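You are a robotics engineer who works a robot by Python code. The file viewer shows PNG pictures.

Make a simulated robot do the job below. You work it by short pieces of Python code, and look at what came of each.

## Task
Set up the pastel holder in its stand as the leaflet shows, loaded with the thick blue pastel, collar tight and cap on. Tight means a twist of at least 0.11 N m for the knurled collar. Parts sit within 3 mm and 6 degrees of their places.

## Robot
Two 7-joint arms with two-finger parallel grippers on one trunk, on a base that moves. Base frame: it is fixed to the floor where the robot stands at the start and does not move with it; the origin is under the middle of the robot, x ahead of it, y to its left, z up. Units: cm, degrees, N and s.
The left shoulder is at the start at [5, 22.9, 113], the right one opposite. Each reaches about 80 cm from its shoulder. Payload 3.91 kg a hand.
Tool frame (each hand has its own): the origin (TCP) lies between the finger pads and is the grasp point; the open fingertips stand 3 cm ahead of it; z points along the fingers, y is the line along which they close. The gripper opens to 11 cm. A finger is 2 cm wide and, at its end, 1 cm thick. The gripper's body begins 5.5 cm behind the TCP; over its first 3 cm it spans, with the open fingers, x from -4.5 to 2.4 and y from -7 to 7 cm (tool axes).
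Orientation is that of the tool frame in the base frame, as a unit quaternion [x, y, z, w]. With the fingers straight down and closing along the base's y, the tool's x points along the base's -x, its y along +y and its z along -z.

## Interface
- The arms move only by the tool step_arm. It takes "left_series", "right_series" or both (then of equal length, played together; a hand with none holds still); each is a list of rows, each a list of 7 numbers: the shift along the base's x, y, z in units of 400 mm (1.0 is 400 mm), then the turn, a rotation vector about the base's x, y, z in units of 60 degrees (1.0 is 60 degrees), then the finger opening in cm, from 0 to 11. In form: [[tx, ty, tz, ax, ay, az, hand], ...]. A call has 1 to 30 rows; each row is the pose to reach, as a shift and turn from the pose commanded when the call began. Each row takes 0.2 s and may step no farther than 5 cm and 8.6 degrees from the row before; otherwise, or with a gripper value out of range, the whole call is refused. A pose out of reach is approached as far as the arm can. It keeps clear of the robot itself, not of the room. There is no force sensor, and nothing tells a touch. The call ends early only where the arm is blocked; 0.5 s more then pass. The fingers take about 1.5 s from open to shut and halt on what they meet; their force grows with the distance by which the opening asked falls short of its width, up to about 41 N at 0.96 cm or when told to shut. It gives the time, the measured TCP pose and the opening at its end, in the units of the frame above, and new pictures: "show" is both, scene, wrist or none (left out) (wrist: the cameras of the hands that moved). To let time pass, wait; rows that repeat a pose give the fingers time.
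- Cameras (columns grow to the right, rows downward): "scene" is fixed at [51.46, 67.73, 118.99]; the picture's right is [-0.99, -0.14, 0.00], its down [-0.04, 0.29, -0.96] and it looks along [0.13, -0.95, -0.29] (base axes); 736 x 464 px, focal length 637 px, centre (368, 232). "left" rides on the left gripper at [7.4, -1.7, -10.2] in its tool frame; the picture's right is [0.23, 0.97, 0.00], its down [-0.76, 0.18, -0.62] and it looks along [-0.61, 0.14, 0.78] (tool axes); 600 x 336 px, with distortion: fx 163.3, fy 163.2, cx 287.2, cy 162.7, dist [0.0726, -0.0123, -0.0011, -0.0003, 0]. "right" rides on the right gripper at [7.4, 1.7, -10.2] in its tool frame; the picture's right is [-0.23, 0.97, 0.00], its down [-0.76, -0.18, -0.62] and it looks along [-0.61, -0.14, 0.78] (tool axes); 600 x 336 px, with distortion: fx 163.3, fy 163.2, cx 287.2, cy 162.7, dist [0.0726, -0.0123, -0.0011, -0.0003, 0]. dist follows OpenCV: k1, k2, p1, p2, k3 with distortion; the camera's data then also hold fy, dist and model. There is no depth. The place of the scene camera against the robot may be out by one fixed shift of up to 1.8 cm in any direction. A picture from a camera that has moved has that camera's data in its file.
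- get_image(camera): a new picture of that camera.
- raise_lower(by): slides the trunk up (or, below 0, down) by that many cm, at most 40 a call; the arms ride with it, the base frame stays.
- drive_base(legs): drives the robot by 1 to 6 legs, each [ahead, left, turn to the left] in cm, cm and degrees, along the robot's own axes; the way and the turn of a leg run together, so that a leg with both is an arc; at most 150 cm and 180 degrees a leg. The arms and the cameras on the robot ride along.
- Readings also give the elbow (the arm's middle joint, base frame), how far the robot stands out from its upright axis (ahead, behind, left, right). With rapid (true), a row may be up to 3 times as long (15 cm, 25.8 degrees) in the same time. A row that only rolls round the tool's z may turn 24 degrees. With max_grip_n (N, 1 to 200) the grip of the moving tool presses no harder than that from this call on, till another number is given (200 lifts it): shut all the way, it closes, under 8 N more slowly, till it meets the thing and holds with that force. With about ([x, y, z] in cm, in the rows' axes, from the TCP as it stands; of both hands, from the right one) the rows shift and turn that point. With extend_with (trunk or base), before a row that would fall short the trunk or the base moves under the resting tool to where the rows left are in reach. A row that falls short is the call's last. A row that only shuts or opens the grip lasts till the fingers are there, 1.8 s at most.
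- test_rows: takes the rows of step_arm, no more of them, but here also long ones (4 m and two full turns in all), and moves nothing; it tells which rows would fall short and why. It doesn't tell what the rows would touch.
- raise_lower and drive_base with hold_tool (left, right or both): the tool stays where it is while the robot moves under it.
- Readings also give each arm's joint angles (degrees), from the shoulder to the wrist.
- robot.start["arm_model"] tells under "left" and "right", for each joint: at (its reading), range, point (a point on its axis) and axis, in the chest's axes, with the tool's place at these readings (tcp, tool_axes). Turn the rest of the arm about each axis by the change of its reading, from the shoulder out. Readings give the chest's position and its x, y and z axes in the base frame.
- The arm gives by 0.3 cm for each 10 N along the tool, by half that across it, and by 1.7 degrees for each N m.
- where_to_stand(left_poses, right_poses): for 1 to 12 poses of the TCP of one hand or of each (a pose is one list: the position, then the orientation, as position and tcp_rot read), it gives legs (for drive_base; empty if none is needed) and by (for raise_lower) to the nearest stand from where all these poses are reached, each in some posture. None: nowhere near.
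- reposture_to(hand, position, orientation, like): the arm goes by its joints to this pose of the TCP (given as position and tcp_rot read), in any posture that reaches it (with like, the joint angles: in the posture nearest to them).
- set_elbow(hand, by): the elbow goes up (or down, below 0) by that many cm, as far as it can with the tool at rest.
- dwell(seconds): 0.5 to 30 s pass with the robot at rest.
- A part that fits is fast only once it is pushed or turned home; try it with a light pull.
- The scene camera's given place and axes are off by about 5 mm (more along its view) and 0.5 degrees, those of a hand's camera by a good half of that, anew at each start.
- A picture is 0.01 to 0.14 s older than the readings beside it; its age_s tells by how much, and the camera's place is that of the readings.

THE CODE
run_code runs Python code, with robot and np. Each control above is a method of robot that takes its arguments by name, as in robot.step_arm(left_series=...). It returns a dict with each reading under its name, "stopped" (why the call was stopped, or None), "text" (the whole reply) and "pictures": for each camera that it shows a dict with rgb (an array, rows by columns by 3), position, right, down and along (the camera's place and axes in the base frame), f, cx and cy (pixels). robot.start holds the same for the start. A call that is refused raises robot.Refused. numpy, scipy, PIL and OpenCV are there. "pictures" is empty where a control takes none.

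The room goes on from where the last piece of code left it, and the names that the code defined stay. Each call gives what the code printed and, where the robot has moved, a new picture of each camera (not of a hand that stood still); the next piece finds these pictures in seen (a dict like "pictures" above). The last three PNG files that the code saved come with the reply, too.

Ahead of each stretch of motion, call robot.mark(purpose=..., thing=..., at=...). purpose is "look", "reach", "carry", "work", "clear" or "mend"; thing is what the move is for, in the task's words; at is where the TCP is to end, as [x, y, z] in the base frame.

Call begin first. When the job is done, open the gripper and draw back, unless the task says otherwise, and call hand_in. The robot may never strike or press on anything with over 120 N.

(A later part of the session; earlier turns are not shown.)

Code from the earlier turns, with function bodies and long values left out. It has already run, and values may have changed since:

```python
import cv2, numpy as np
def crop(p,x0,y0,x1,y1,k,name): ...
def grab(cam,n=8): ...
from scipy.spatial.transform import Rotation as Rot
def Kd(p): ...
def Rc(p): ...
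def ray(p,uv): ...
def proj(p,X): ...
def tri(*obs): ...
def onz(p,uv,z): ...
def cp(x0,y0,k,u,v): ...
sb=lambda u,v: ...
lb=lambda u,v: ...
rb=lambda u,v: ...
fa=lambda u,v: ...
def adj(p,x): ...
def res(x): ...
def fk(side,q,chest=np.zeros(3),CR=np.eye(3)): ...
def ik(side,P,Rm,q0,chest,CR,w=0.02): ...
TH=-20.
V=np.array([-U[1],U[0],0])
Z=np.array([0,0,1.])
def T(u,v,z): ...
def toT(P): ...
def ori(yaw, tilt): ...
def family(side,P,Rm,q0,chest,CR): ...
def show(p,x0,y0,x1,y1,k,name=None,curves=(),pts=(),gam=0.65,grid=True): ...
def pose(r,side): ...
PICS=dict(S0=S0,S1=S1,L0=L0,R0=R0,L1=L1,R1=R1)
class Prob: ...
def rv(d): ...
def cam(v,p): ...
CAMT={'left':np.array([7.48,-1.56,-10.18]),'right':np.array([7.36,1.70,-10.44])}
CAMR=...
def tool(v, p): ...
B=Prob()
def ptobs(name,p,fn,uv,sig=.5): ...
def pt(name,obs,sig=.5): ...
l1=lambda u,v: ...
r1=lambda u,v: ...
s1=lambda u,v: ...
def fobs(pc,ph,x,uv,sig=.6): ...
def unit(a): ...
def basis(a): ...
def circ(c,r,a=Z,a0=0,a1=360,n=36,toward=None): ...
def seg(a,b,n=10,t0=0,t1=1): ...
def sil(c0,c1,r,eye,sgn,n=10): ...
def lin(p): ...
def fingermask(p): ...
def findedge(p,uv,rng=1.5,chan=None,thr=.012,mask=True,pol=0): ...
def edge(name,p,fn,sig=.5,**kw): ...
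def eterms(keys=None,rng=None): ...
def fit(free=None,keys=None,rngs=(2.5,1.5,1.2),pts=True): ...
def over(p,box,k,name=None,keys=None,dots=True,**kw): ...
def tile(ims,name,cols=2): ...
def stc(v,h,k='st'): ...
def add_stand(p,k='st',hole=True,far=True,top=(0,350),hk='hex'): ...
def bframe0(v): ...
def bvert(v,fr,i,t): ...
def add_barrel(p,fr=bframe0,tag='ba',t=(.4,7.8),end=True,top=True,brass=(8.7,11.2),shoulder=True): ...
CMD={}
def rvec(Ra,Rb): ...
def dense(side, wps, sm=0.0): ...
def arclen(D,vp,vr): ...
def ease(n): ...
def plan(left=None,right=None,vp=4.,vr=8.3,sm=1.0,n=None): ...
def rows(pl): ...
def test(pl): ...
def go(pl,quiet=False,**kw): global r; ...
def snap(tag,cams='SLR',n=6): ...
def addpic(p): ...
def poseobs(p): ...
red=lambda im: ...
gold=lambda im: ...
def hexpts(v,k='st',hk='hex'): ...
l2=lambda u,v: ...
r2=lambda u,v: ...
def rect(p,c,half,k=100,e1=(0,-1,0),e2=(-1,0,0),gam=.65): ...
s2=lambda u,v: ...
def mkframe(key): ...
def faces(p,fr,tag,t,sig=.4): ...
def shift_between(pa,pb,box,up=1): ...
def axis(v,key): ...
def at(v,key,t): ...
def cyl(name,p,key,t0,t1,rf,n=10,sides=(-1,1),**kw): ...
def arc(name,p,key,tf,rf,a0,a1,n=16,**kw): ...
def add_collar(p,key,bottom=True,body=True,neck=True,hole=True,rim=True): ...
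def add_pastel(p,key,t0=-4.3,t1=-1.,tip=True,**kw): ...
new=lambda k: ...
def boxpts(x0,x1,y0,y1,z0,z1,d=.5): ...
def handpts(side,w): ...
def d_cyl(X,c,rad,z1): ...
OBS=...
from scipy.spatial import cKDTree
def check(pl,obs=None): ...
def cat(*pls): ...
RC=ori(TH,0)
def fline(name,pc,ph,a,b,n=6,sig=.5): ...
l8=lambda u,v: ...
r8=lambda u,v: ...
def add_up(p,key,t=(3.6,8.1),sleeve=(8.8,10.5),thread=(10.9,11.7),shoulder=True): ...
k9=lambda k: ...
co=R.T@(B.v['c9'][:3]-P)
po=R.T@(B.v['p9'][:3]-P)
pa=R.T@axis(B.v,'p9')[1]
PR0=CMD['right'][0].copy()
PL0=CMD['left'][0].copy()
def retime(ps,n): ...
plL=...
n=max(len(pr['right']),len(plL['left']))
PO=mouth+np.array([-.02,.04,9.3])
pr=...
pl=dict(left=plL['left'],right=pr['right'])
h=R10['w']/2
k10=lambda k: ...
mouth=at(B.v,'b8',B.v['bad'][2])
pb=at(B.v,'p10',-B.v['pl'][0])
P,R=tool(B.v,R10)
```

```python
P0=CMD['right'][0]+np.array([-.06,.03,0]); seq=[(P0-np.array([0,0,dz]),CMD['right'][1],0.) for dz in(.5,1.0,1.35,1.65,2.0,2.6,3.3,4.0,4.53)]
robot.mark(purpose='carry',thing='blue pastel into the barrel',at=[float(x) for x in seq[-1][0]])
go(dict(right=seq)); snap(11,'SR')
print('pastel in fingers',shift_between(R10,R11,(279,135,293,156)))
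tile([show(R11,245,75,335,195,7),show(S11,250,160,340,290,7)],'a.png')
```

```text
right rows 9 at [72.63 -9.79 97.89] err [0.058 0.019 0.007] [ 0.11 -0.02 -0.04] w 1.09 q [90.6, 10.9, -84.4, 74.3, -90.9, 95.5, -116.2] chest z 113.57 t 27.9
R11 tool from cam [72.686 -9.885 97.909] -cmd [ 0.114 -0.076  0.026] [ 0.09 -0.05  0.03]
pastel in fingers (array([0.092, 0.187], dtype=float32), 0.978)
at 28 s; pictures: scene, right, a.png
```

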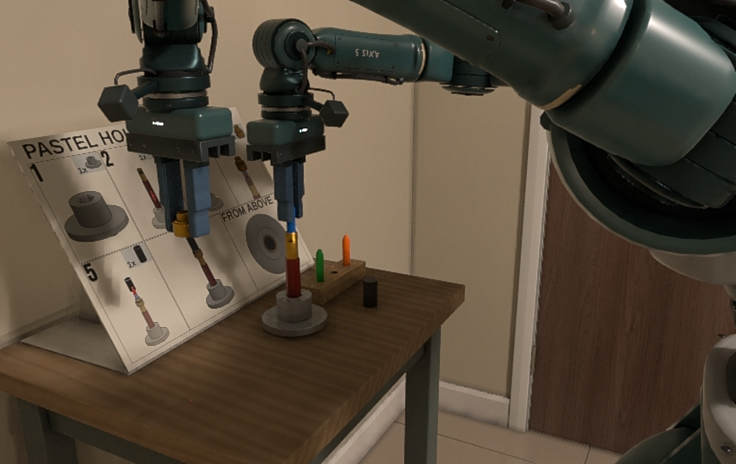

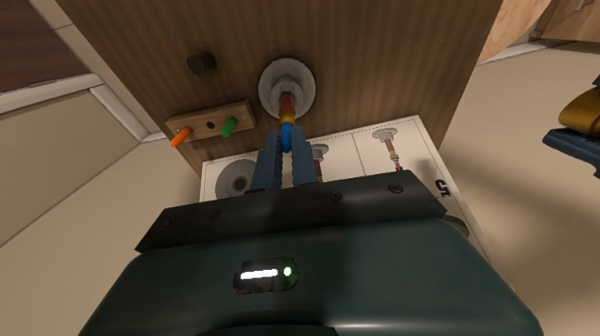

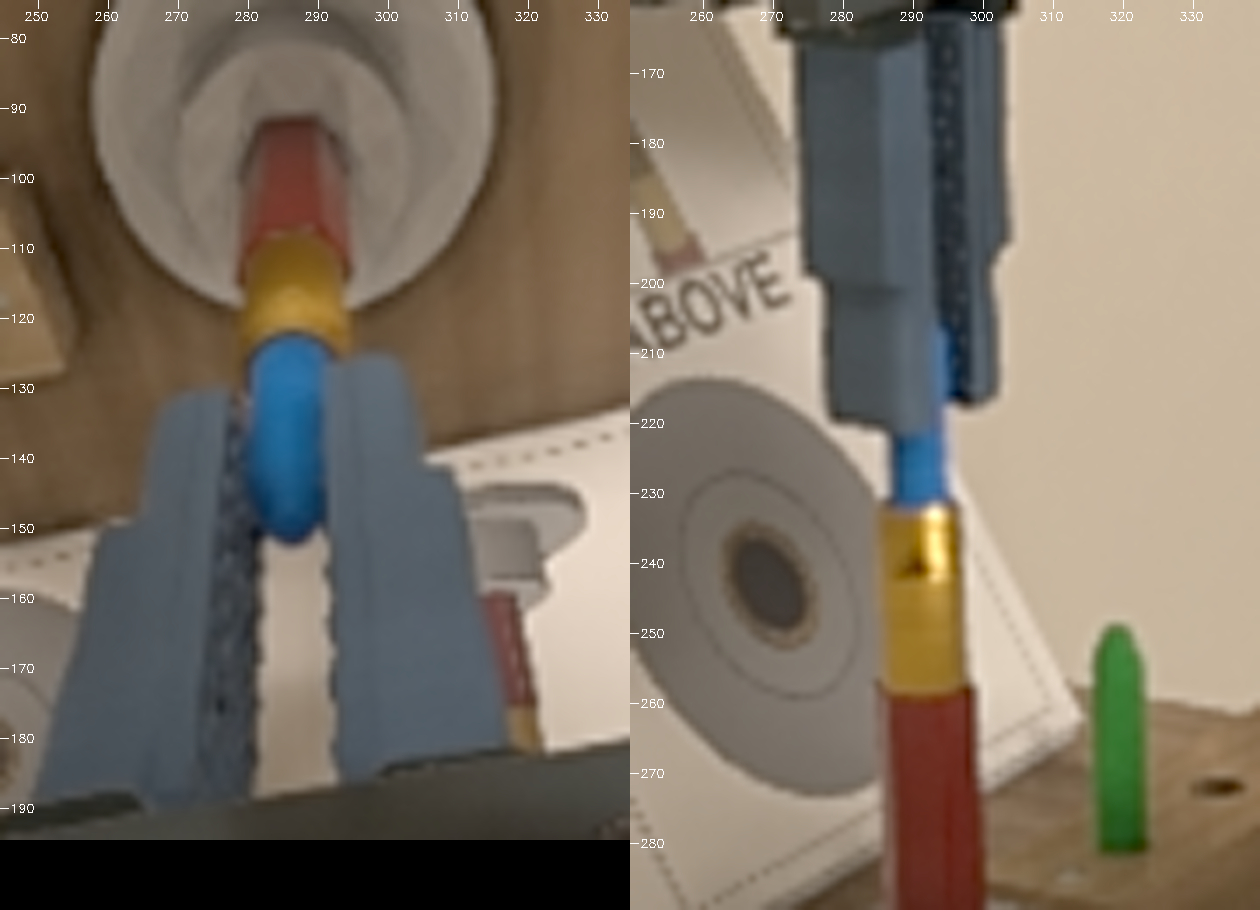

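```python
P0=CMD['right'][0].copy(); seq=[(P0-np.array([0,0,dz]),CMD['right'][1],0.) for dz in(.3,.6,.85)]
robot.mark(purpose='carry',thing='blue pastel into the barrel',at=[float(x) for x in seq[-1][0]])
go(dict(right=seq)); snap(12,'SR')
print('pastel in fingers',shift_between(R11,R12,(279,138,293,156)),'hand',shift_between(S11,S12,(268,150,305,172)),'tips',shift_between(S11,S12,(275,195,304,223)))
tile([show(R12,245,75,335,195,7),show(S12,250,160,340,290,7)],'a.png')
```

```text
right rows 3 at [72.47 -9.7  97.73] err [-0.102  0.109  0.697] [ 0.05 -0.36  0.08] w 1.09 q [90.2, 11.2, -84.6, 74.9, -91.4, 95.0, -115.9] chest z 113.65 t 28.8
R12 tool from cam [72.605 -9.828 97.656] -cmd [ 0.033 -0.019  0.623] [ 0.08 -0.38  0.02]
pastel in fingers (array([-0.038,  0.051], dtype=float32), 0.997) hand (array([1.083, 2.74 ], dtype=float32), 0.992) tips (array([0.777, 2.55 ], dtype=float32), 0.977)
at 29 s; pictures: scene, right, a.png
```

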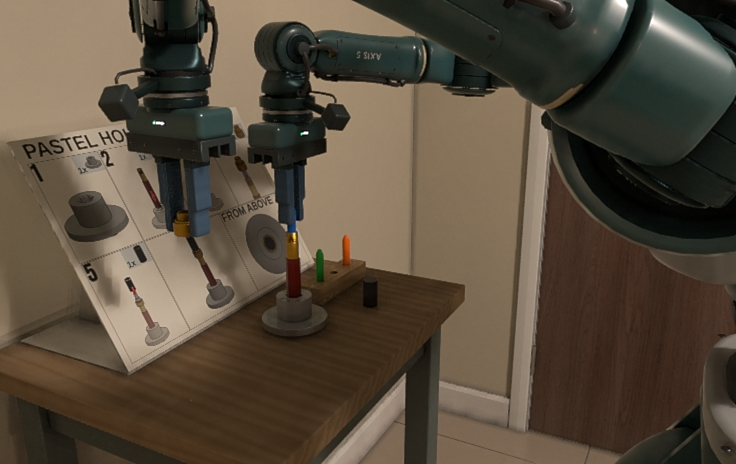

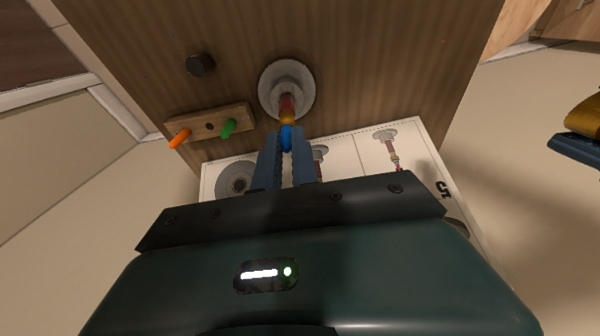

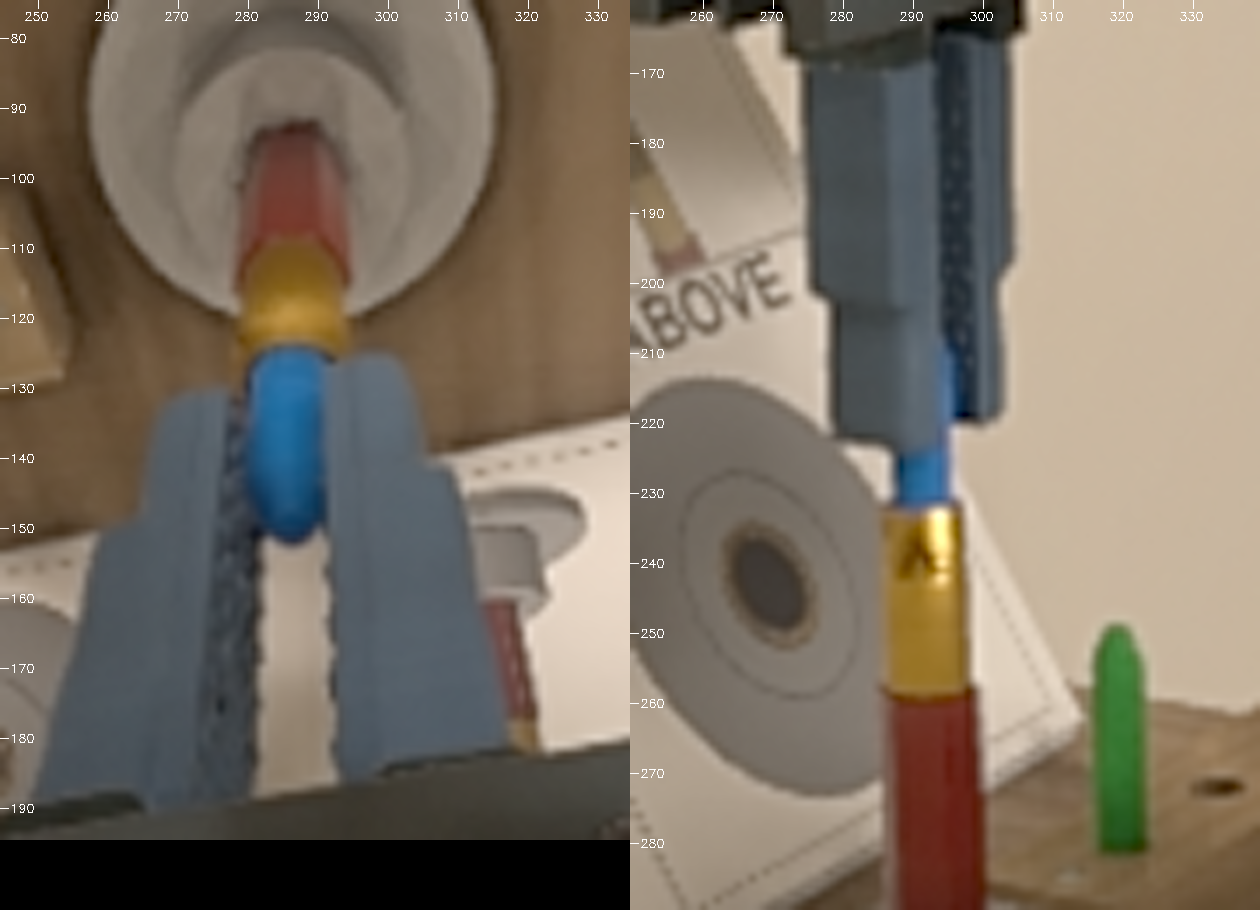

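```python
ch=np.array([24.9,8.15,113.5]); CR=Rot.from_euler('z',-19.6,degrees=True).as_matrix()
ax=at(B.v,'b8',5.5); print(ax)
def holdpose(tilt,z=86.7,ahead=2.0,yaw=1.4):
    R=ori(yaw,tilt); return np.r_[ax[:2],z]-ahead*R[:,2],R
for tilt in(65,58,52,45):
    P,R=holdpose(tilt); fam=family('right',P,R,[31,33,-57,115,-160,43,-149],ch,CR)
    print(tilt,P,[(int(f[1][2]),int(f[0])) for f in fam if f[0]>-3])
OBS['barrel']=(B.v['st'],1.03,93.1); OBS['pastel']=(B.v['st'],.57,96.7)
P0=CMD['right'][0]+[0,0,.5]
for tilt in(58,52):
    PH,RH=holdpose(tilt); d=rvec(RH,RC); save=CMD['right']; 
    pl=plan(right=[(P0+[0,0,3],RC,3.),(P0+[-3.5,-.3,2.5],rv(d*.3)@RC,3.5),(PH-4.5*RH[:,2]+[0,0,2],rv(d*.85)@RC,3.8),(PH-2.5*RH[:,2],RH,3.8),(PH,RH,3.2)],vp=2.6,sm=.8); test(pl)
```

```text
[72.644 -9.845 86.685]
65 [70.832 -9.889 87.545] []
58 [70.949 -9.887 87.76 ] []
52 [71.069 -9.884 87.931] [(-140, 3), (-130, 4), (-120, 4), (-110, 3), (-100, 1), (-90, 0), (-80, -1)]
45 [71.23  -9.88  88.114] [(-140, 7), (-130, 17), (-120, 17), (-110, 15), (-100, 14), (-90, 11), (-80, 8), (-70, 5), (-60, 1)]
12 rows: right hand would fall short: row 10, 11, 12 (row 10: joint 5 at its end (1 is at the shoulder); short by 0.8 cm and 2.0 degrees; another posture of the arm reaches the last pose; with extend_with the robot looks for a place from which the rows are in reach)
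11 rows: every row is in reach
at 29 s; pictures: scene
```

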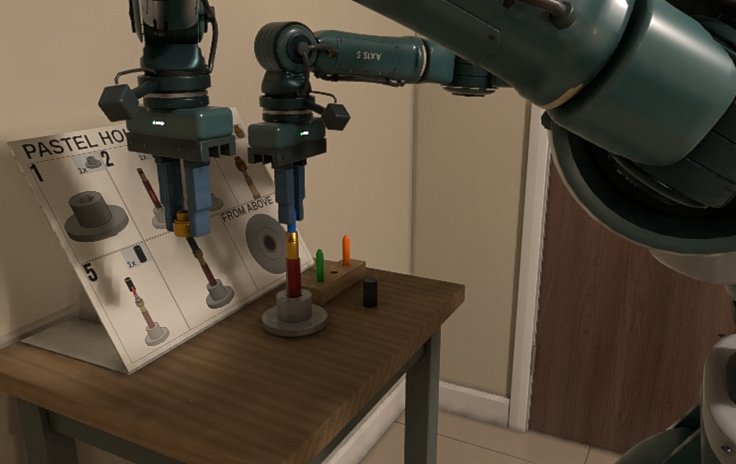

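```python
for dz in(-11,-14):
  for tilt in(70,66,62):
    P,R=holdpose(tilt,86.5,2.1)
    for nm,PP_ in(('hold',P),('pre',P-4.5*R[:,2])):
        fam=family('right',PP_,R,[100,10,-120,120,-150,70,-60],ch+[0,0,dz],CR); print(dz,tilt,nm,[(int(f[1][2]),int(f[0])) for f in fam if f[0]>-3])
  for z in(101,95):
    fam=family('left',np.r_[ax[:2],z],ori(TH+265,0),[120,10,-120,80,-60,80,140],ch+[0,0,dz],CR); b=max(fam,key=lambda f:f[0]); print('left',z,[(int(f[1][2]),int(f[0])) for f in fam if f[0]>-3],b[1].round(0),b[2].round(0))
PH,RH=holdpose(66,86.5,2.1)
hp={k:PH+x@RH.T for k,x in handpts('right',1.8).items()}; tr_=cKDTree(np.vstack(list(hp.values())))
print(min(tr_.query(np.r_[ax[:2],95.0]+np.vstack(list(handpts('left',2.6).values()))@ori(a,0).T)[0].min() for a in range(0,360,10)))
```

```text
-11 70 hold []
-11 70 pre []
-11 66 hold [(-140, -1), (-130, -1), (-120, -1), (-110, -2)]
-11 66 pre [(-140, 0), (-130, 0), (-120, 0), (-110, -1), (-100, -2)]
-11 62 hold [(-140, 3), (-130, 4), (-120, 4), (-110, 4), (-100, 3), (-90, 1), (-80, 0), (-70, -2)]
-11 62 pre [(-140, 5), (-130, 7), (-120, 7), (-110, 6), (-100, 5), (-90, 3), (-80, 1), (-70, 0)]
left 101 [(-140, 7), (-130, 17), (-120, 22), (-110, 23), (-100, 18), (-90, 13), (-80, 8), (-70, 2)] [ 122.    2. -110.   61.  -54.   91.  138.] [-19.  23. 118.]
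left 95 [(-140, 7), (-130, 17), (-120, 24), (-110, 27), (-100, 24), (-90, 18), (-80, 12), (-70, 5), (-60, 0)] [ 116.    4. -110.   67.  -59.   85.  141.] [-18.  24. 116.]
-14 70 hold [(-130, -2)]
-14 70 pre [(-140, -1), (-130, -1), (-120, -1), (-110, -2)]
-14 66 hold [(-140, 2), (-130, 3), (-120, 3), (-110, 2), (-100, 1), (-90, 0), (-80, -1)]
-14 66 pre [(-140, 3), (-130, 5), (-120, 5), (-110, 5), (-100, 4), (-90, 2), (-80, 0), (-70, -1)]
-14 62 hold [(-140, 7), (-130, 10), (-120, 10), (-110, 10), (-100, 8), (-90, 7), (-80, 5), (-70, 2), (-60, 0)]
-14 62 pre [(-140, 7), (-130, 12), (-120, 12), (-110, 12), (-100, 12), (-90, 10), (-80, 8), (-70, 5), (-60, 2), (-50, -2)]
left 101 [(-140, 7), (-130, 17), (-120, 21), (-110, 20), (-100, 15), (-90, 11), (-80, 6), (-70, 0)] [ 129.   -2. -120.   56.  -42.   91.  132.] [-21.  21. 118.]
left 95 [(-140, 7), (-130, 17), (-120, 23), (-110, 26), (-100, 21), (-90, 16), (-80, 10), (-70, 4), (-60, -2)] [ 119.    3. -110.   64.  -56.   88.  140.] [-18.  23. 114.]
1.7832407566683164
at 29 s; pictures: none, as the robot has not moved
```

```python
LH=np.vstack(list(handpts('left',2.6).values())); LHo=np.vstack(list(handpts('left',3.4).values()))
def bosspose(tilt,yaw,z=82.6,ahead=2.1):
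    R=ori(TH+yaw,tilt); return np.r_[B.v['st'],z]-ahead*R[:,2],R
for tilt in(48,52,56):
  for yaw in(20,30,40):
    P,R=bosspose(tilt,yaw); fam=family('right',P,R,[60,25,-85,110,-150,70,-100],ch,CR)
    hp={k:P+x@R.T for k,x in handpts('right',4.8).items()}; tr_=cKDTree(np.vstack(list(hp.values())))
    dl=min(tr_.query(np.r_[ax[:2],95.0]+LHo@ori(a,0).T)[0].min() for a in range(0,360,15))
    print(tilt,yaw,[(int(f[1][2]),int(f[0])) for f in fam if f[0]>-1],'left %.1f cap %.1f camz %.1f fingz %.1f barrel %.1f'%(dl,min(d_cyl(X,*OBS['cap']) for X in hp.values()),hp['cam'][:,2].min(),hp['fing'][:,2].min(),d_cyl(hp['body'],*OBS['barrel'])))
```

```text
48 20 [(-140, 5), (-130, 6), (-120, 5), (-110, 4), (-100, 2), (-90, 0)] left 0.4 cap 2.4 camz 82.1 fingz 81.3 barrel 1.5
48 30 [(-130, 1), (-120, 3), (-110, 4), (-100, 5), (-90, 5), (-80, 4), (-70, 3), (-60, 1), (-50, 0)] left 0.4 cap 3.0 camz 82.1 fingz 81.3 barrel 1.5
48 40 [(-130, 0), (-120, 5), (-110, 9), (-100, 11), (-90, 13), (-80, 13), (-70, 13), (-60, 12), (-50, 9), (-40, 0)] left 0.4 cap 2.7 camz 82.1 fingz 81.3 barrel 1.5
52 20 [(-140, 0), (-130, 0)] left 1.0 cap 1.9 camz 81.0 fingz 81.3 barrel 2.1
52 30 [] left 0.9 cap 2.4 camz 81.0 fingz 81.3 barrel 2.1
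52 40 [(-110, 0), (-100, 3), (-90, 6), (-80, 7), (-70, 8), (-60, 9), (-50, 9), (-40, 0)] left 0.9 cap 2.5 camz 81.0 fingz 81.3 barrel 2.1
56 20 [] left 1.5 cap 1.4 camz 80.0 fingz 81.3 barrel 2.6
56 30 [] left 1.5 cap 1.8 camz 80.0 fingz 81.3 barrel 2.6
56 40 [(-80, 1), (-70, 3), (-60, 5), (-50, 6), (-40, 0)] left 1.5 cap 2.3 camz 80.0 fingz 81.3 barrel 2.6
at 29 s; pictures: none, as the robot has not moved
```

```python
def handpts(side,w):
    h=w/2; C=CAMR[side]
    return dict(fing=np.vstack([boxpts(-1,1,h,h+1,.6,3,.3),boxpts(-1,1,-h-1,-h,.6,3,.3),boxpts(-1.2,1.2,h,h+1.7,-5.5,.6),boxpts(-1.2,1.2,-h-1.7,-h,-5.5,.6)]),
      body=np.vstack([boxpts(-2.5,2.5,-6.2,6.2,-11,-5.5),boxpts(-4.6,-2.5,-2,2,-11,-5.5)]),wrist=boxpts(-4,4,-4.5,4.5,-23,-11,1),cam=boxpts(-1.6,1.6,-1.6,1.6,-3,.3)@C+CAMT[side])
P0=CMD['right'][0]+[0,0,.45]
robot.mark(purpose='clear',thing='let go of the blue pastel',at=[float(x) for x in P0])
go(dict(right=[(P0,RC,1.1),(P0,RC,3.0)]))
PH,RH=bosspose(54,40,82.4,2.6); d=rvec(RH,RC)
pr=plan(right=[(P0+[0,0,3.3],RC,3.),(T(-4,-2.5,100),rv(d*.25)@RC,4),(T(-6.5,-5,92),rv(d*.8)@RC,6),(PH-3.5*RH[:,2],RH,6.4),(PH-1.2*RH[:,2],RH,6.2)],vp=2.8,sm=.8)
n=len(pr['right']); RL=ori(TH+272,0); co=np.array([.09,0,3.144])
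PL=np.r_[72.62,-9.88,97.7]-RL@co-np.array([0,.15,0])
m=8; pll=plan(left=[(PL+[0,0,.8]+3*V,RL,0),(PL,RL,0)],vp=3.5,n=m); m=len(pll['left']); k=n-m+2
pl=dict(left=[tuple(CMD['left'])]*k+pll['left'],right=pr['right']+[pr['right'][-1]]*2)
check(pl); test(pl)
```

```text
right rows 2 at [72.56 -9.9  97.49] err [-0.012 -0.091  0.007] [0.   0.   0.08] w 2.97 q [90.2, 11.0, -84.7, 74.4, -91.1, 95.3, -116.2] chest z 113.49 t 29.7
0  l [  1.  18. 101.] fing-leaf 14.9, body-leaf 15.0 | r [ 0.4 -0.2 98.5] fing-pastel 0.9, fing-barrel 2.5 | hands 7.2
1  l [  1.  18. 101.] fing-leaf 14.9, body-leaf 15.0 | r [  0.1  -0.3 100.6] fing-pastel 1.2, fing-barrel 4.5 | hands 7.4
2  l [  1.  18. 101.] fing-leaf 14.9, body-leaf 15.0 | r [ -1.9  -1.4 100.4] fing-pastel 1.2, fing-barrel 4.5 | hands 8.8
3  l [  1.  18. 101.] fing-leaf 14.9, body-leaf 15.0 | r [-3.9 -2.4 99.9] fing-pastel 2.6, fing-barrel 4.7 | hands 10.3
4  l [  1.  18. 101.] fing-leaf 14.9, body-leaf 15.0 | r [-4.5 -3.  98.4] fing-pastel 3.1, fing-barrel 3.9 | hands 11.8
5  l [  1.  18. 101.] fing-leaf 14.9, body-leaf 15.0 | r [-5.  -3.5 96.7] fing-barrel 3.6, fing-pastel 3.7 | hands 13.5
6  l [  1.  18. 101.] fing-leaf 14.9, body-leaf 15.0 | r [-5.6 -4.1 94.9] fing-barrel 3.9, fing-pastel 4.4 | hands 15.6
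7  l [  1.   16.8 101. ] fing-leaf 14.9, body-leaf 15.1 | r [-6.1 -4.6 93.2] fing-barrel 4.6, fing-pastel 5.1 | hands 17.0
8  l [  0.9  14.5 101.1] fing-pastel 13.3, fing-barrel 13.7 | r [-6.1 -4.8 91.3] fing-barrel 4.9, fing-green 4.9 | hands 16.6
9  l [  0.8  11.6 101.3] fing-pastel 10.4, fing-barrel 11.1 | r [-4.9 -4.2 89. ] fing-barrel 3.8, fing-green 4.0 | hands 14.7
10  l [  0.7   8.7 101.4] fing-pastel 7.6, fing-barrel 8.7 | r [-3.7 -3.6 86.7] fing-boss 2.1, fing-barrel 2.9 | hands 12.9
11  l [  0.6   5.8 101.5] fing-pastel 4.8, fing-barrel 6.7 | r [-2.6 -2.7 85.3] fing-boss 0.9, fing-disc 1.6 | hands 10.4
12  l [  0.5   2.9 101.6] fing-pastel 2.5, fing-barrel 5.6 | r [-1.9 -2.2 84.6] fing-boss 0.7, fing-disc 1.0 | hands 8.6
13  l [  0.5   0.6 101.1] fing-pastel 1.4, fing-barrel 5.0 | r [-1.9 -2.2 84.6] fing-boss 0.7, fing-disc 1.0 | hands 7.4
14  l [  0.5  -0.5 100.8] fing-pastel 1.1, fing-barrel 4.7 | r [-1.9 -2.2 84.6] fing-boss 0.7, fing-disc 1.0 | hands 6.7
15 rows: every row is in reach
at 30 s; pictures: scene, right
```

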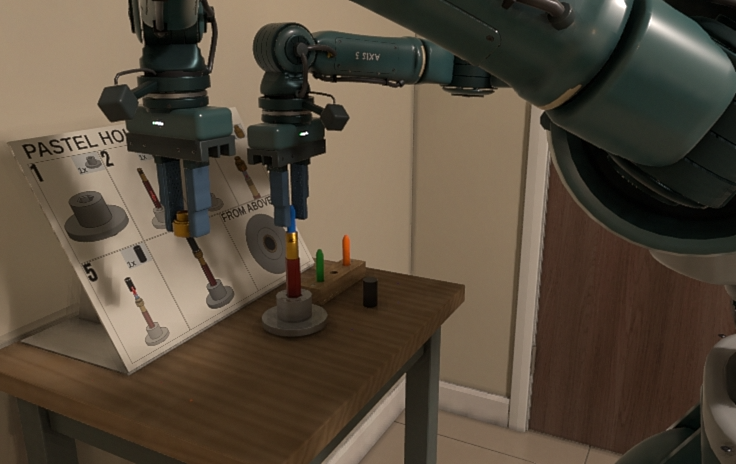

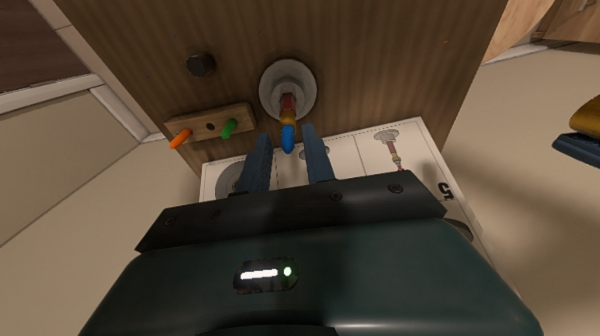

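```python
pr=plan(right=[(P0+[0,0,3.3],RC,3.),(T(-4,-2.5,100),rv(d*.25)@RC,4),(T(-6.5,-5,92),rv(d*.8)@RC,6),(PH-3.5*RH[:,2],RH,6.6),(PH-1.2*RH[:,2],RH,6.4)],vp=2.8,sm=.8,n=15)
pl['right']=pr['right']; t_=robot.test_rows(**rows(pl))['text']; print(t_)
if 'every row' in t_:
    robot.mark(purpose='carry',thing='collar over the pastel (left hand); right hand goes to hold the stand',at=[float(x) for x in PL])
    go(pl); snap(13)
    tile([show(L13,245,75,335,195,7),show(S13,240,150,360,345,5)],'a.png'); show(R13,190,20,390,200,6,'b.png')
```

```text
every row is in reach
left rows 15 at [ 72.45 -10.   100.88] err [-0.142  0.116  0.036] [-0.39  0.14 -0.07] w 2.62 q [116.1, 2.5, -119.1, 70.5, -54.9, 75.2, 148.2] chest z 113.5 t 33.1
right rows 15 at [ 69.69 -10.96  84.68] err [-0.057 -0.053  0.046] [-0.15  0.01 -0.18] w 6.37 q [64.7, 38.8, -94.5, 111.6, -163.1, 41.6, -117.8] chest z 113.5 t 33.1
L13 tool from cam [ 72.104  -9.969 100.913] -cmd [-0.488  0.147  0.069] [-0.24  0.08 -0.02]
R13 tool from cam [ 69.828 -10.88   84.778] -cmd [0.081 0.027 0.144] [-0.14 -0.03 -0.09]
at 33 s; pictures: scene, right, left, a.png, b.png
```

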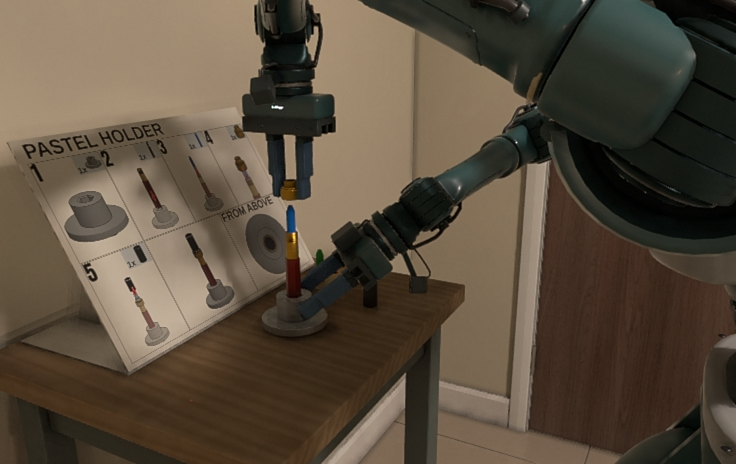

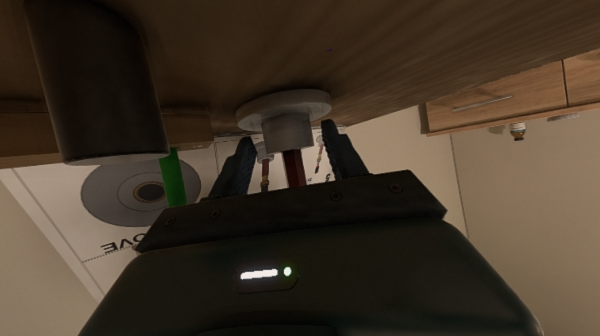

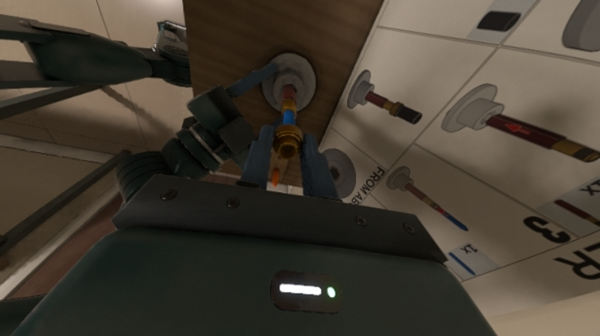

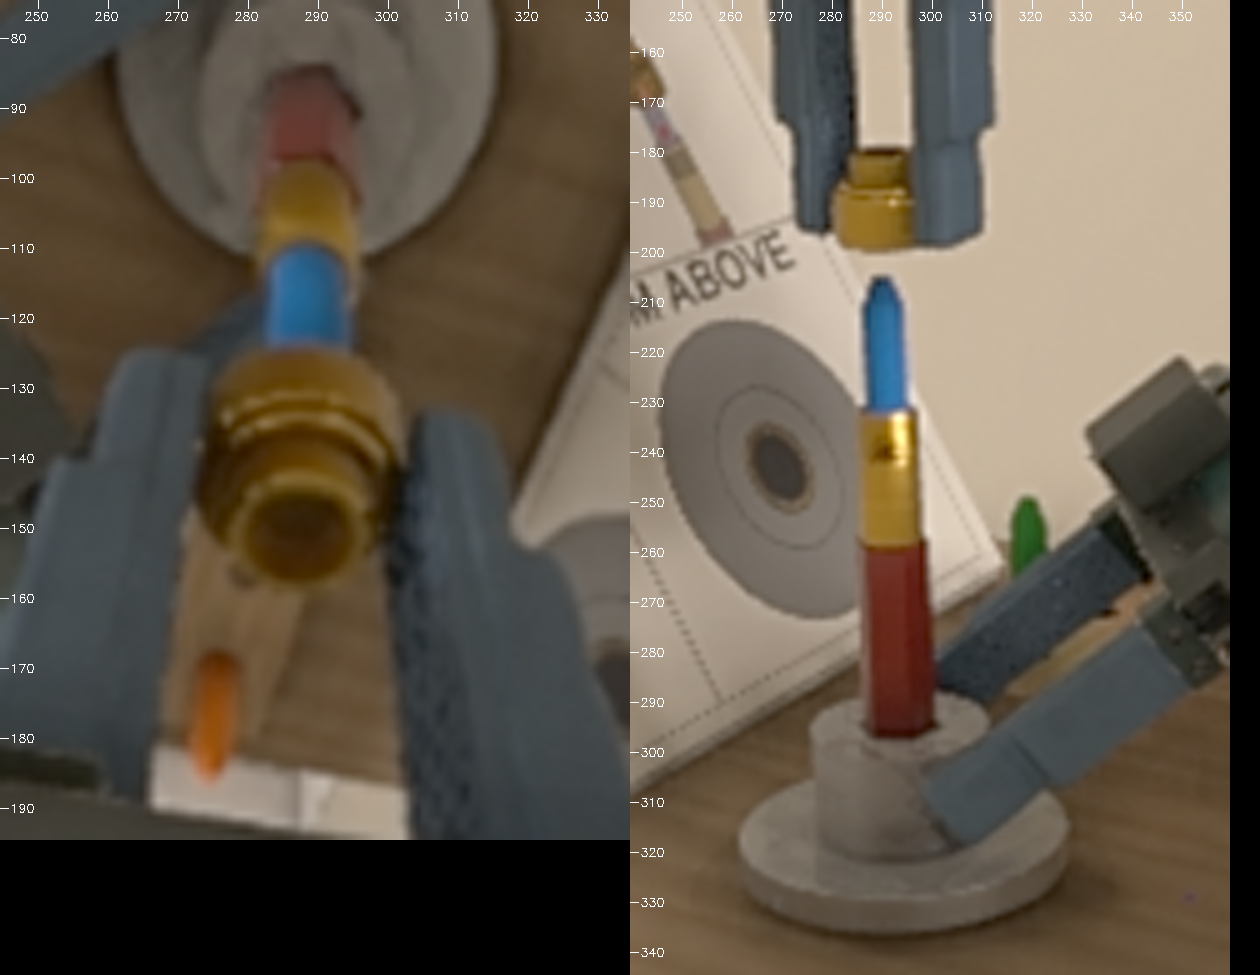

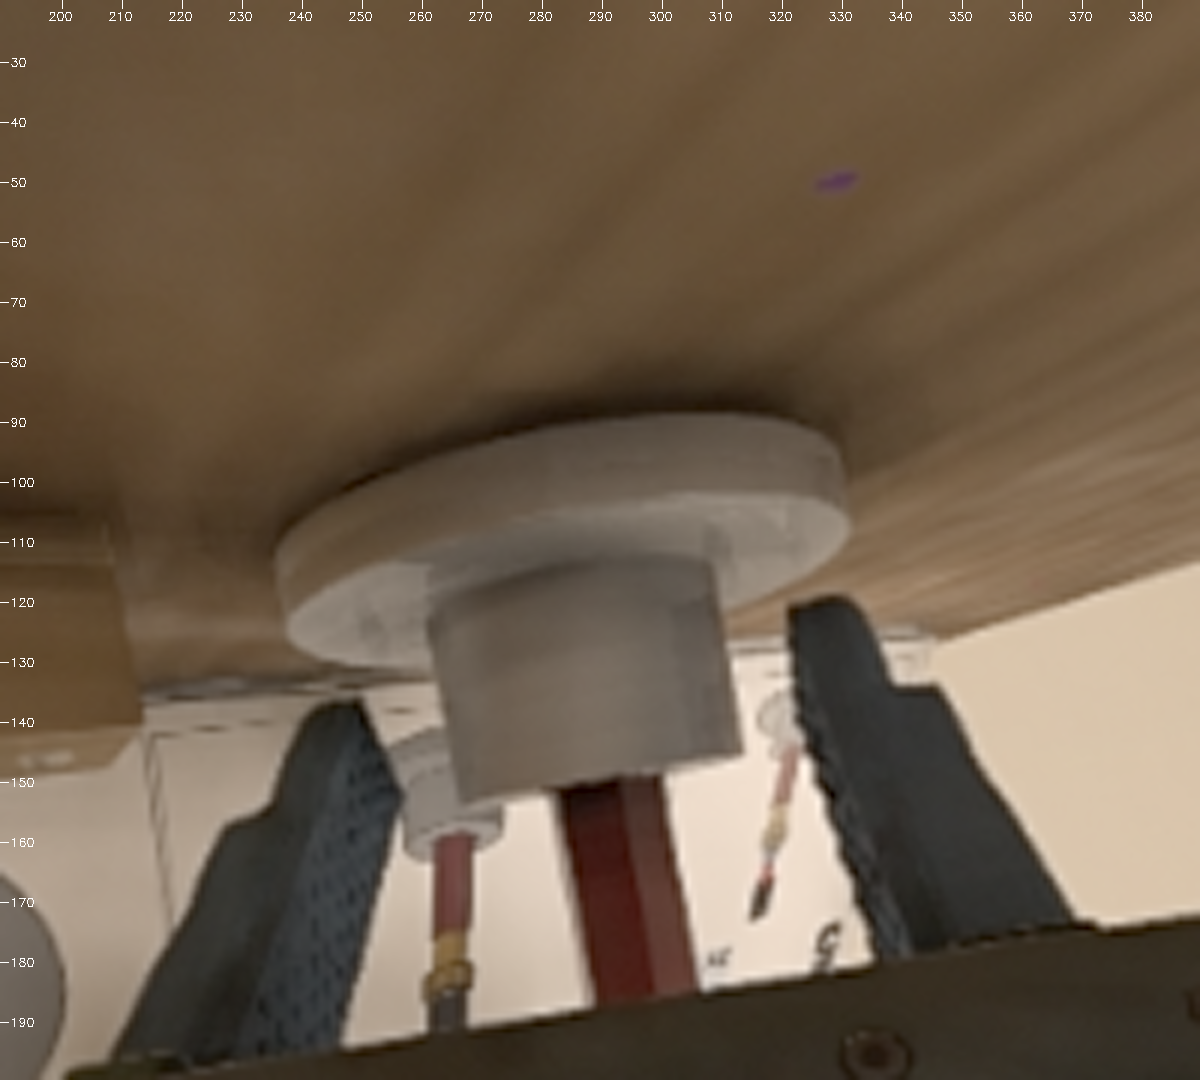

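```python
for p in PICS.values():
    if p['side']=='left' and 'P' in p: print(p['id'],p['R'].T@(p['position']-p['P']), (p['cmd'][1].T@(p['position']-p['cmd'][0])) if 'cmd' in p else '')
for p in(L13,R13): poseobs(p)
for sg in(-1,1): edge('st_sil%d'%sg,R13,lambda v,e,sg=sg:sil(stc(v,1.8),stc(v,4),v['std'][2],e,sg,8))
edge('st_top',R13,lambda v,e:circ(stc(v,v['std'][3]),v['std'][2],Z,-80,80,20,e)); edge('st_bot',R13,lambda v,e:circ(stc(v,0),v['std'][0],Z,-65,65,30,e))
ptobs('sp_pu',R13,lambda v:v['sp_pu'],cp(190,20,6,838,181),.7)
r13=lambda u,v:cp(190,20,6,u,v); h=R13['w']/2; fobs(R13,R13,[1,h,3],r13(787,607)); fobs(R13,R13,[1,-h,3],r13(361,700)); fobs(R13,R13,[-1,-h,3],r13(403,797))
edge('st_disc',L13,lambda v,e:circ(stc(v,v['std'][1]),v['std'][0],Z,-150,150,50,e)); edge('st_disc',S13,lambda v,e:circ(stc(v,v['std'][1]),v['std'][0],Z,-120,50,30,e))
B.add('b13',B.v['b8'],[.1,.1,.02,1,1,3]); B.terms.append(('b13inhole',lambda v:(at(v,'b13',1.5)[:2]-v['st'])/.03))
add_up(S13,'b13'); add_up(L13,'b13',t=(3.8,8.1),shoulder=False,sleeve=(9.2,11.5),thread=None); add_up(R13,'b13',t=(3.3,6),shoulder=False,sleeve=None,thread=None)
B.add('p13',[72.62,-9.88,96.65,0,0],[.3,.3,.3,2,2]); B.terms.append(('p13in',lambda v:(at(v,'p13',-5)[:2]-at(v,'b13',10.5)[:2])/.03))
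add_pastel(S13,'p13',t0=-3.2,t1=-1); add_pastel(L13,'p13',t0=-3.3,t1=-1.6,tip=False)
B.add('c13',[72.62,-9.88,97.7,0,0],[.4,.4,.4,1.5,1.5]); add_collar(L13,'c13',neck=False,body=False)
cyl('neck',S13,'c13',1.75,2.3,lambda v:v['cd'][2],4,mask=False); arc('bot',S13,'c13',lambda v:0,lambda v:v['cd'][0],-60,20,10,mask=False); arc('top',S13,'c13',lambda v:v['cd'][3],lambda v:v['cd'][2],120,240,6,mask=False)
cyl('body',S13,'c13',.15,1.1,lambda v:v['cd'][0],6,sides=(-1,),mask=False)
h=L13['w']/2; fline('a',S13,L13,[1,h+.9,1],[1,h+.9,2.6],sig=1); fline('b',S13,L13,[-1,-h-.9,1],[-1,-h-.9,2.6],sig=1); fline('c',S13,L13,[-1,h,-3],[-1,h,0]); fline('d',S13,L13,[1,-h,-3],[1,-h,0])
fobs(L13,L13,[1,-h,3],cp(245,75,7,207,356)); fobs(L13,L13,[1,h,3],cp(245,75,7,413,409))
k13=lambda k:k.endswith('13')
fit(['e_L13','e_R13'],keys=lambda k:k13(k) and k.startswith('st'),rngs=(4,2)); fit(['e_L13','e_R13','c13','p13','b13'],keys=k13,rngs=(3,2,1.5)); tm=fit(rngs=(1.3,1.2))
for n in('st','b13','p13','c13','o_left','c_left','m_left'): print(n,B.v[n],B.sd[n].round(2))
print('mouth',at(B.v,'b13',B.v['bad'][2]))
P,R=tool(B.v,L13); print('collar in tool',R.T@(B.v['c13'][:3]-P),R.T@axis(B.v,'c13')[1],P-CMD['left'][0])
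P,R=tool(B.v,R13); print('boss in tool',R.T@(np.r_[B.v['st'],82.4]-P),P-CMD['right'][0])
tile([over(L13,(258,75,320,165),11),over(S13,(262,160,320,265),10)],'a.png'); over(R13,(225,80,345,190),9,'b.png')
```

```text
L0 [  7.47  -1.53 -10.14] 
L1 [  7.481  -1.594 -10.245] 
L2 [  7.191  -1.521 -10.211] [  7.037  -1.512 -10.246]
L3 [  7.242  -1.636 -10.088] [  7.244  -1.655 -10.37 ]
L4 [  7.514  -1.68  -10.363] [  7.583  -1.552 -10.3  ]
L5 [  7.423  -1.489 -10.392] [  7.381  -1.453 -10.365]
L6 [  7.478  -1.54  -10.332] [  7.332  -1.529 -10.379]
L7 [  7.45   -1.505 -10.176] [  7.156  -1.531 -10.307]
L8 [  7.466  -1.794 -10.019] [  7.58   -1.614 -10.26 ]
L9 [  7.341  -1.688 -10.114] [  7.356  -1.352 -10.2  ]
L10 [  7.414  -1.799 -10.013] [  7.671  -1.906 -10.08 ]
L13 [  7.373  -1.907 -10.233] [  7.515  -2.066 -10.216]
st [72.639 -9.814] [0.02 0.02]
b13 [72.637 -9.789 81.193 -0.119 -0.17   3.385] [0.03 0.04 0.02 0.19 0.37 1.58]
p13 [72.656 -9.731 96.764  0.44   0.951] [0.04 0.12 0.07 0.67 1.41]
c13 [72.506 -9.917 97.743  0.738  1.274] [0.03 0.05 0.04 0.72 0.74]
o_left [-0.021 -0.052 -0.027] [0.02 0.02 0.03]
c_left [-0.006  0.147  0.02 ] [0.03 0.03 0.03]
m_left [-0.053 -0.051  0.034  0.035 -0.302  0.186] [0.02 0.03 0.03 0.07 0.07 0.06]
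mouth [72.612 -9.824 93.111]
collar in tool [0.142 0.069 3.132] [ 0.02   0.007 -1.   ] [-0.195  0.102  0.031]
boss in tool [-0.161  0.032  3.954] [-0.193 -0.055 -0.036]
at 33 s; pictures: a.png, b.png
```

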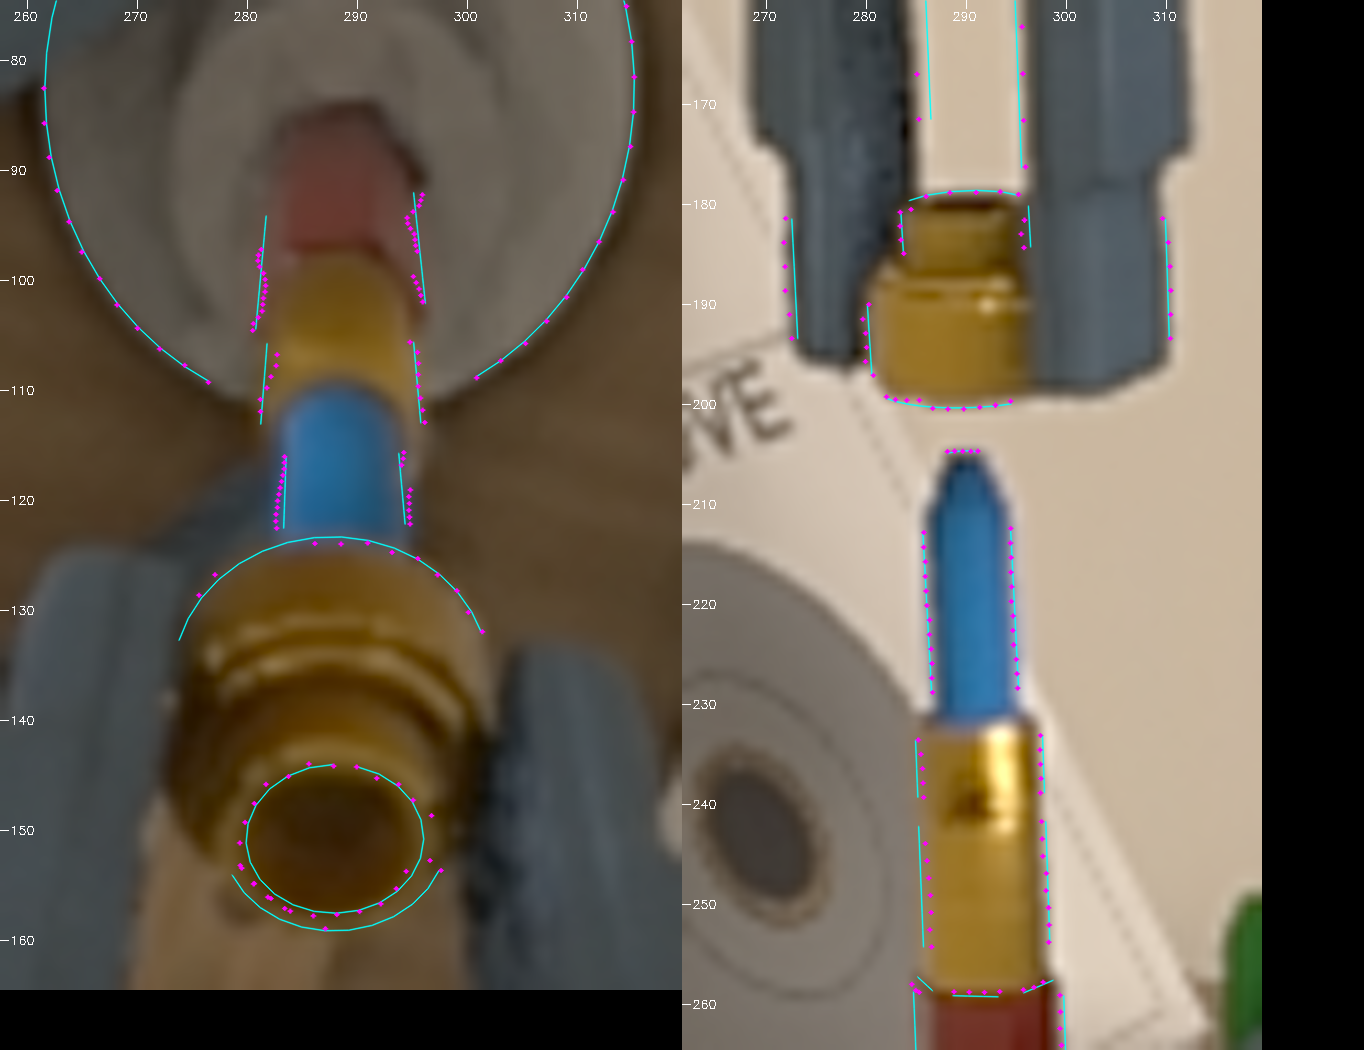

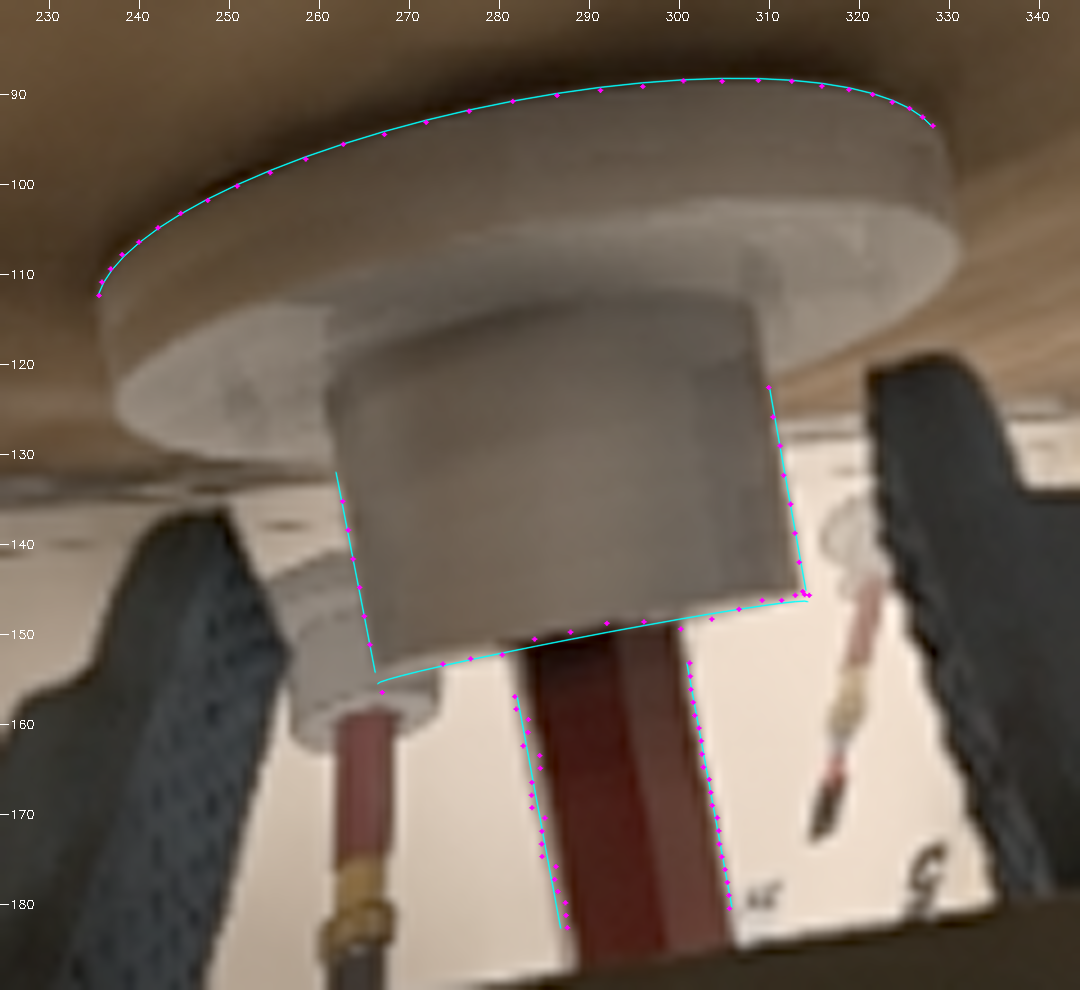

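```python
P1=CMD['right'][0]+RH@np.array([-.12,.02,1.3])
pl=plan(right=[(P1,None,5.4)],vp=1.0); pl['right'].append((P1,RH,0.))
robot.mark(purpose='reach',thing='hold the stand',at=[float(x) for x in P1])
go(pl,max_grip_n=25); snap(14,'SR')
print('stand moved (px)',shift_between(S13,S14,(258,300,285,338)),'barrel top',shift_between(S13,S14,(282,202,300,262)))
sh=shift_between(S13,S14,(282,202,300,262))[0]
if np.abs(sh).max()<.5:
    P0=CMD['left'][0]+np.array([.11,.08,0]); Rn=rv([.2,-.05,0])@CMD['left'][1]
    seq=[(P0-np.array([0,0,dz]),Rn,0.) for dz in(.4,1.0,1.7,2.3,2.8,3.3,3.8,4.2)]
    robot.mark(purpose='carry',thing='collar over the pastel onto the barrel',at=[float(x) for x in seq[-1][0]])
    go(dict(left=seq)); snap(15)
    tile([show(L15,245,75,335,195,7),show(S15,250,185,350,305,7)],'a.png')
```

```text
right rows 4 at [ 70.81 -10.45  84.11] err [0.016 0.054 0.143] [-0.15  0.01 -0.18] w 5.03 q [64.5, 36.6, -94.5, 108.5, -163.0, 40.6, -118.0] chest z 113.5 t 34.6
R14 tool from cam [ 70.872 -10.46   84.141] -cmd [0.078 0.044 0.174] [-0.11 -0.04 -0.18]
stand moved (px) (array([0.023, 0.053], dtype=float32), 0.996) barrel top (array([0.025, 0.012], dtype=float32), 0.999)
left rows 8 at [72.85 -9.98 96.73] err [0.148 0.056 0.086] [-0.01  0.18  0.02] w 2.62 q [112.1, 1.9, -121.4, 70.5, -57.2, 71.5, 148.4] chest z 113.5 t 36.7
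L15 tool from cam [72.597 -9.847 96.715] -cmd [-0.105  0.189  0.071] [0.08 0.15 0.02]
R15 tool from cam [ 70.873 -10.451  84.139] -cmd [0.078 0.053 0.173] [-0.12 -0.03 -0.19]
at 37 s; pictures: scene, right, left, a.png
```

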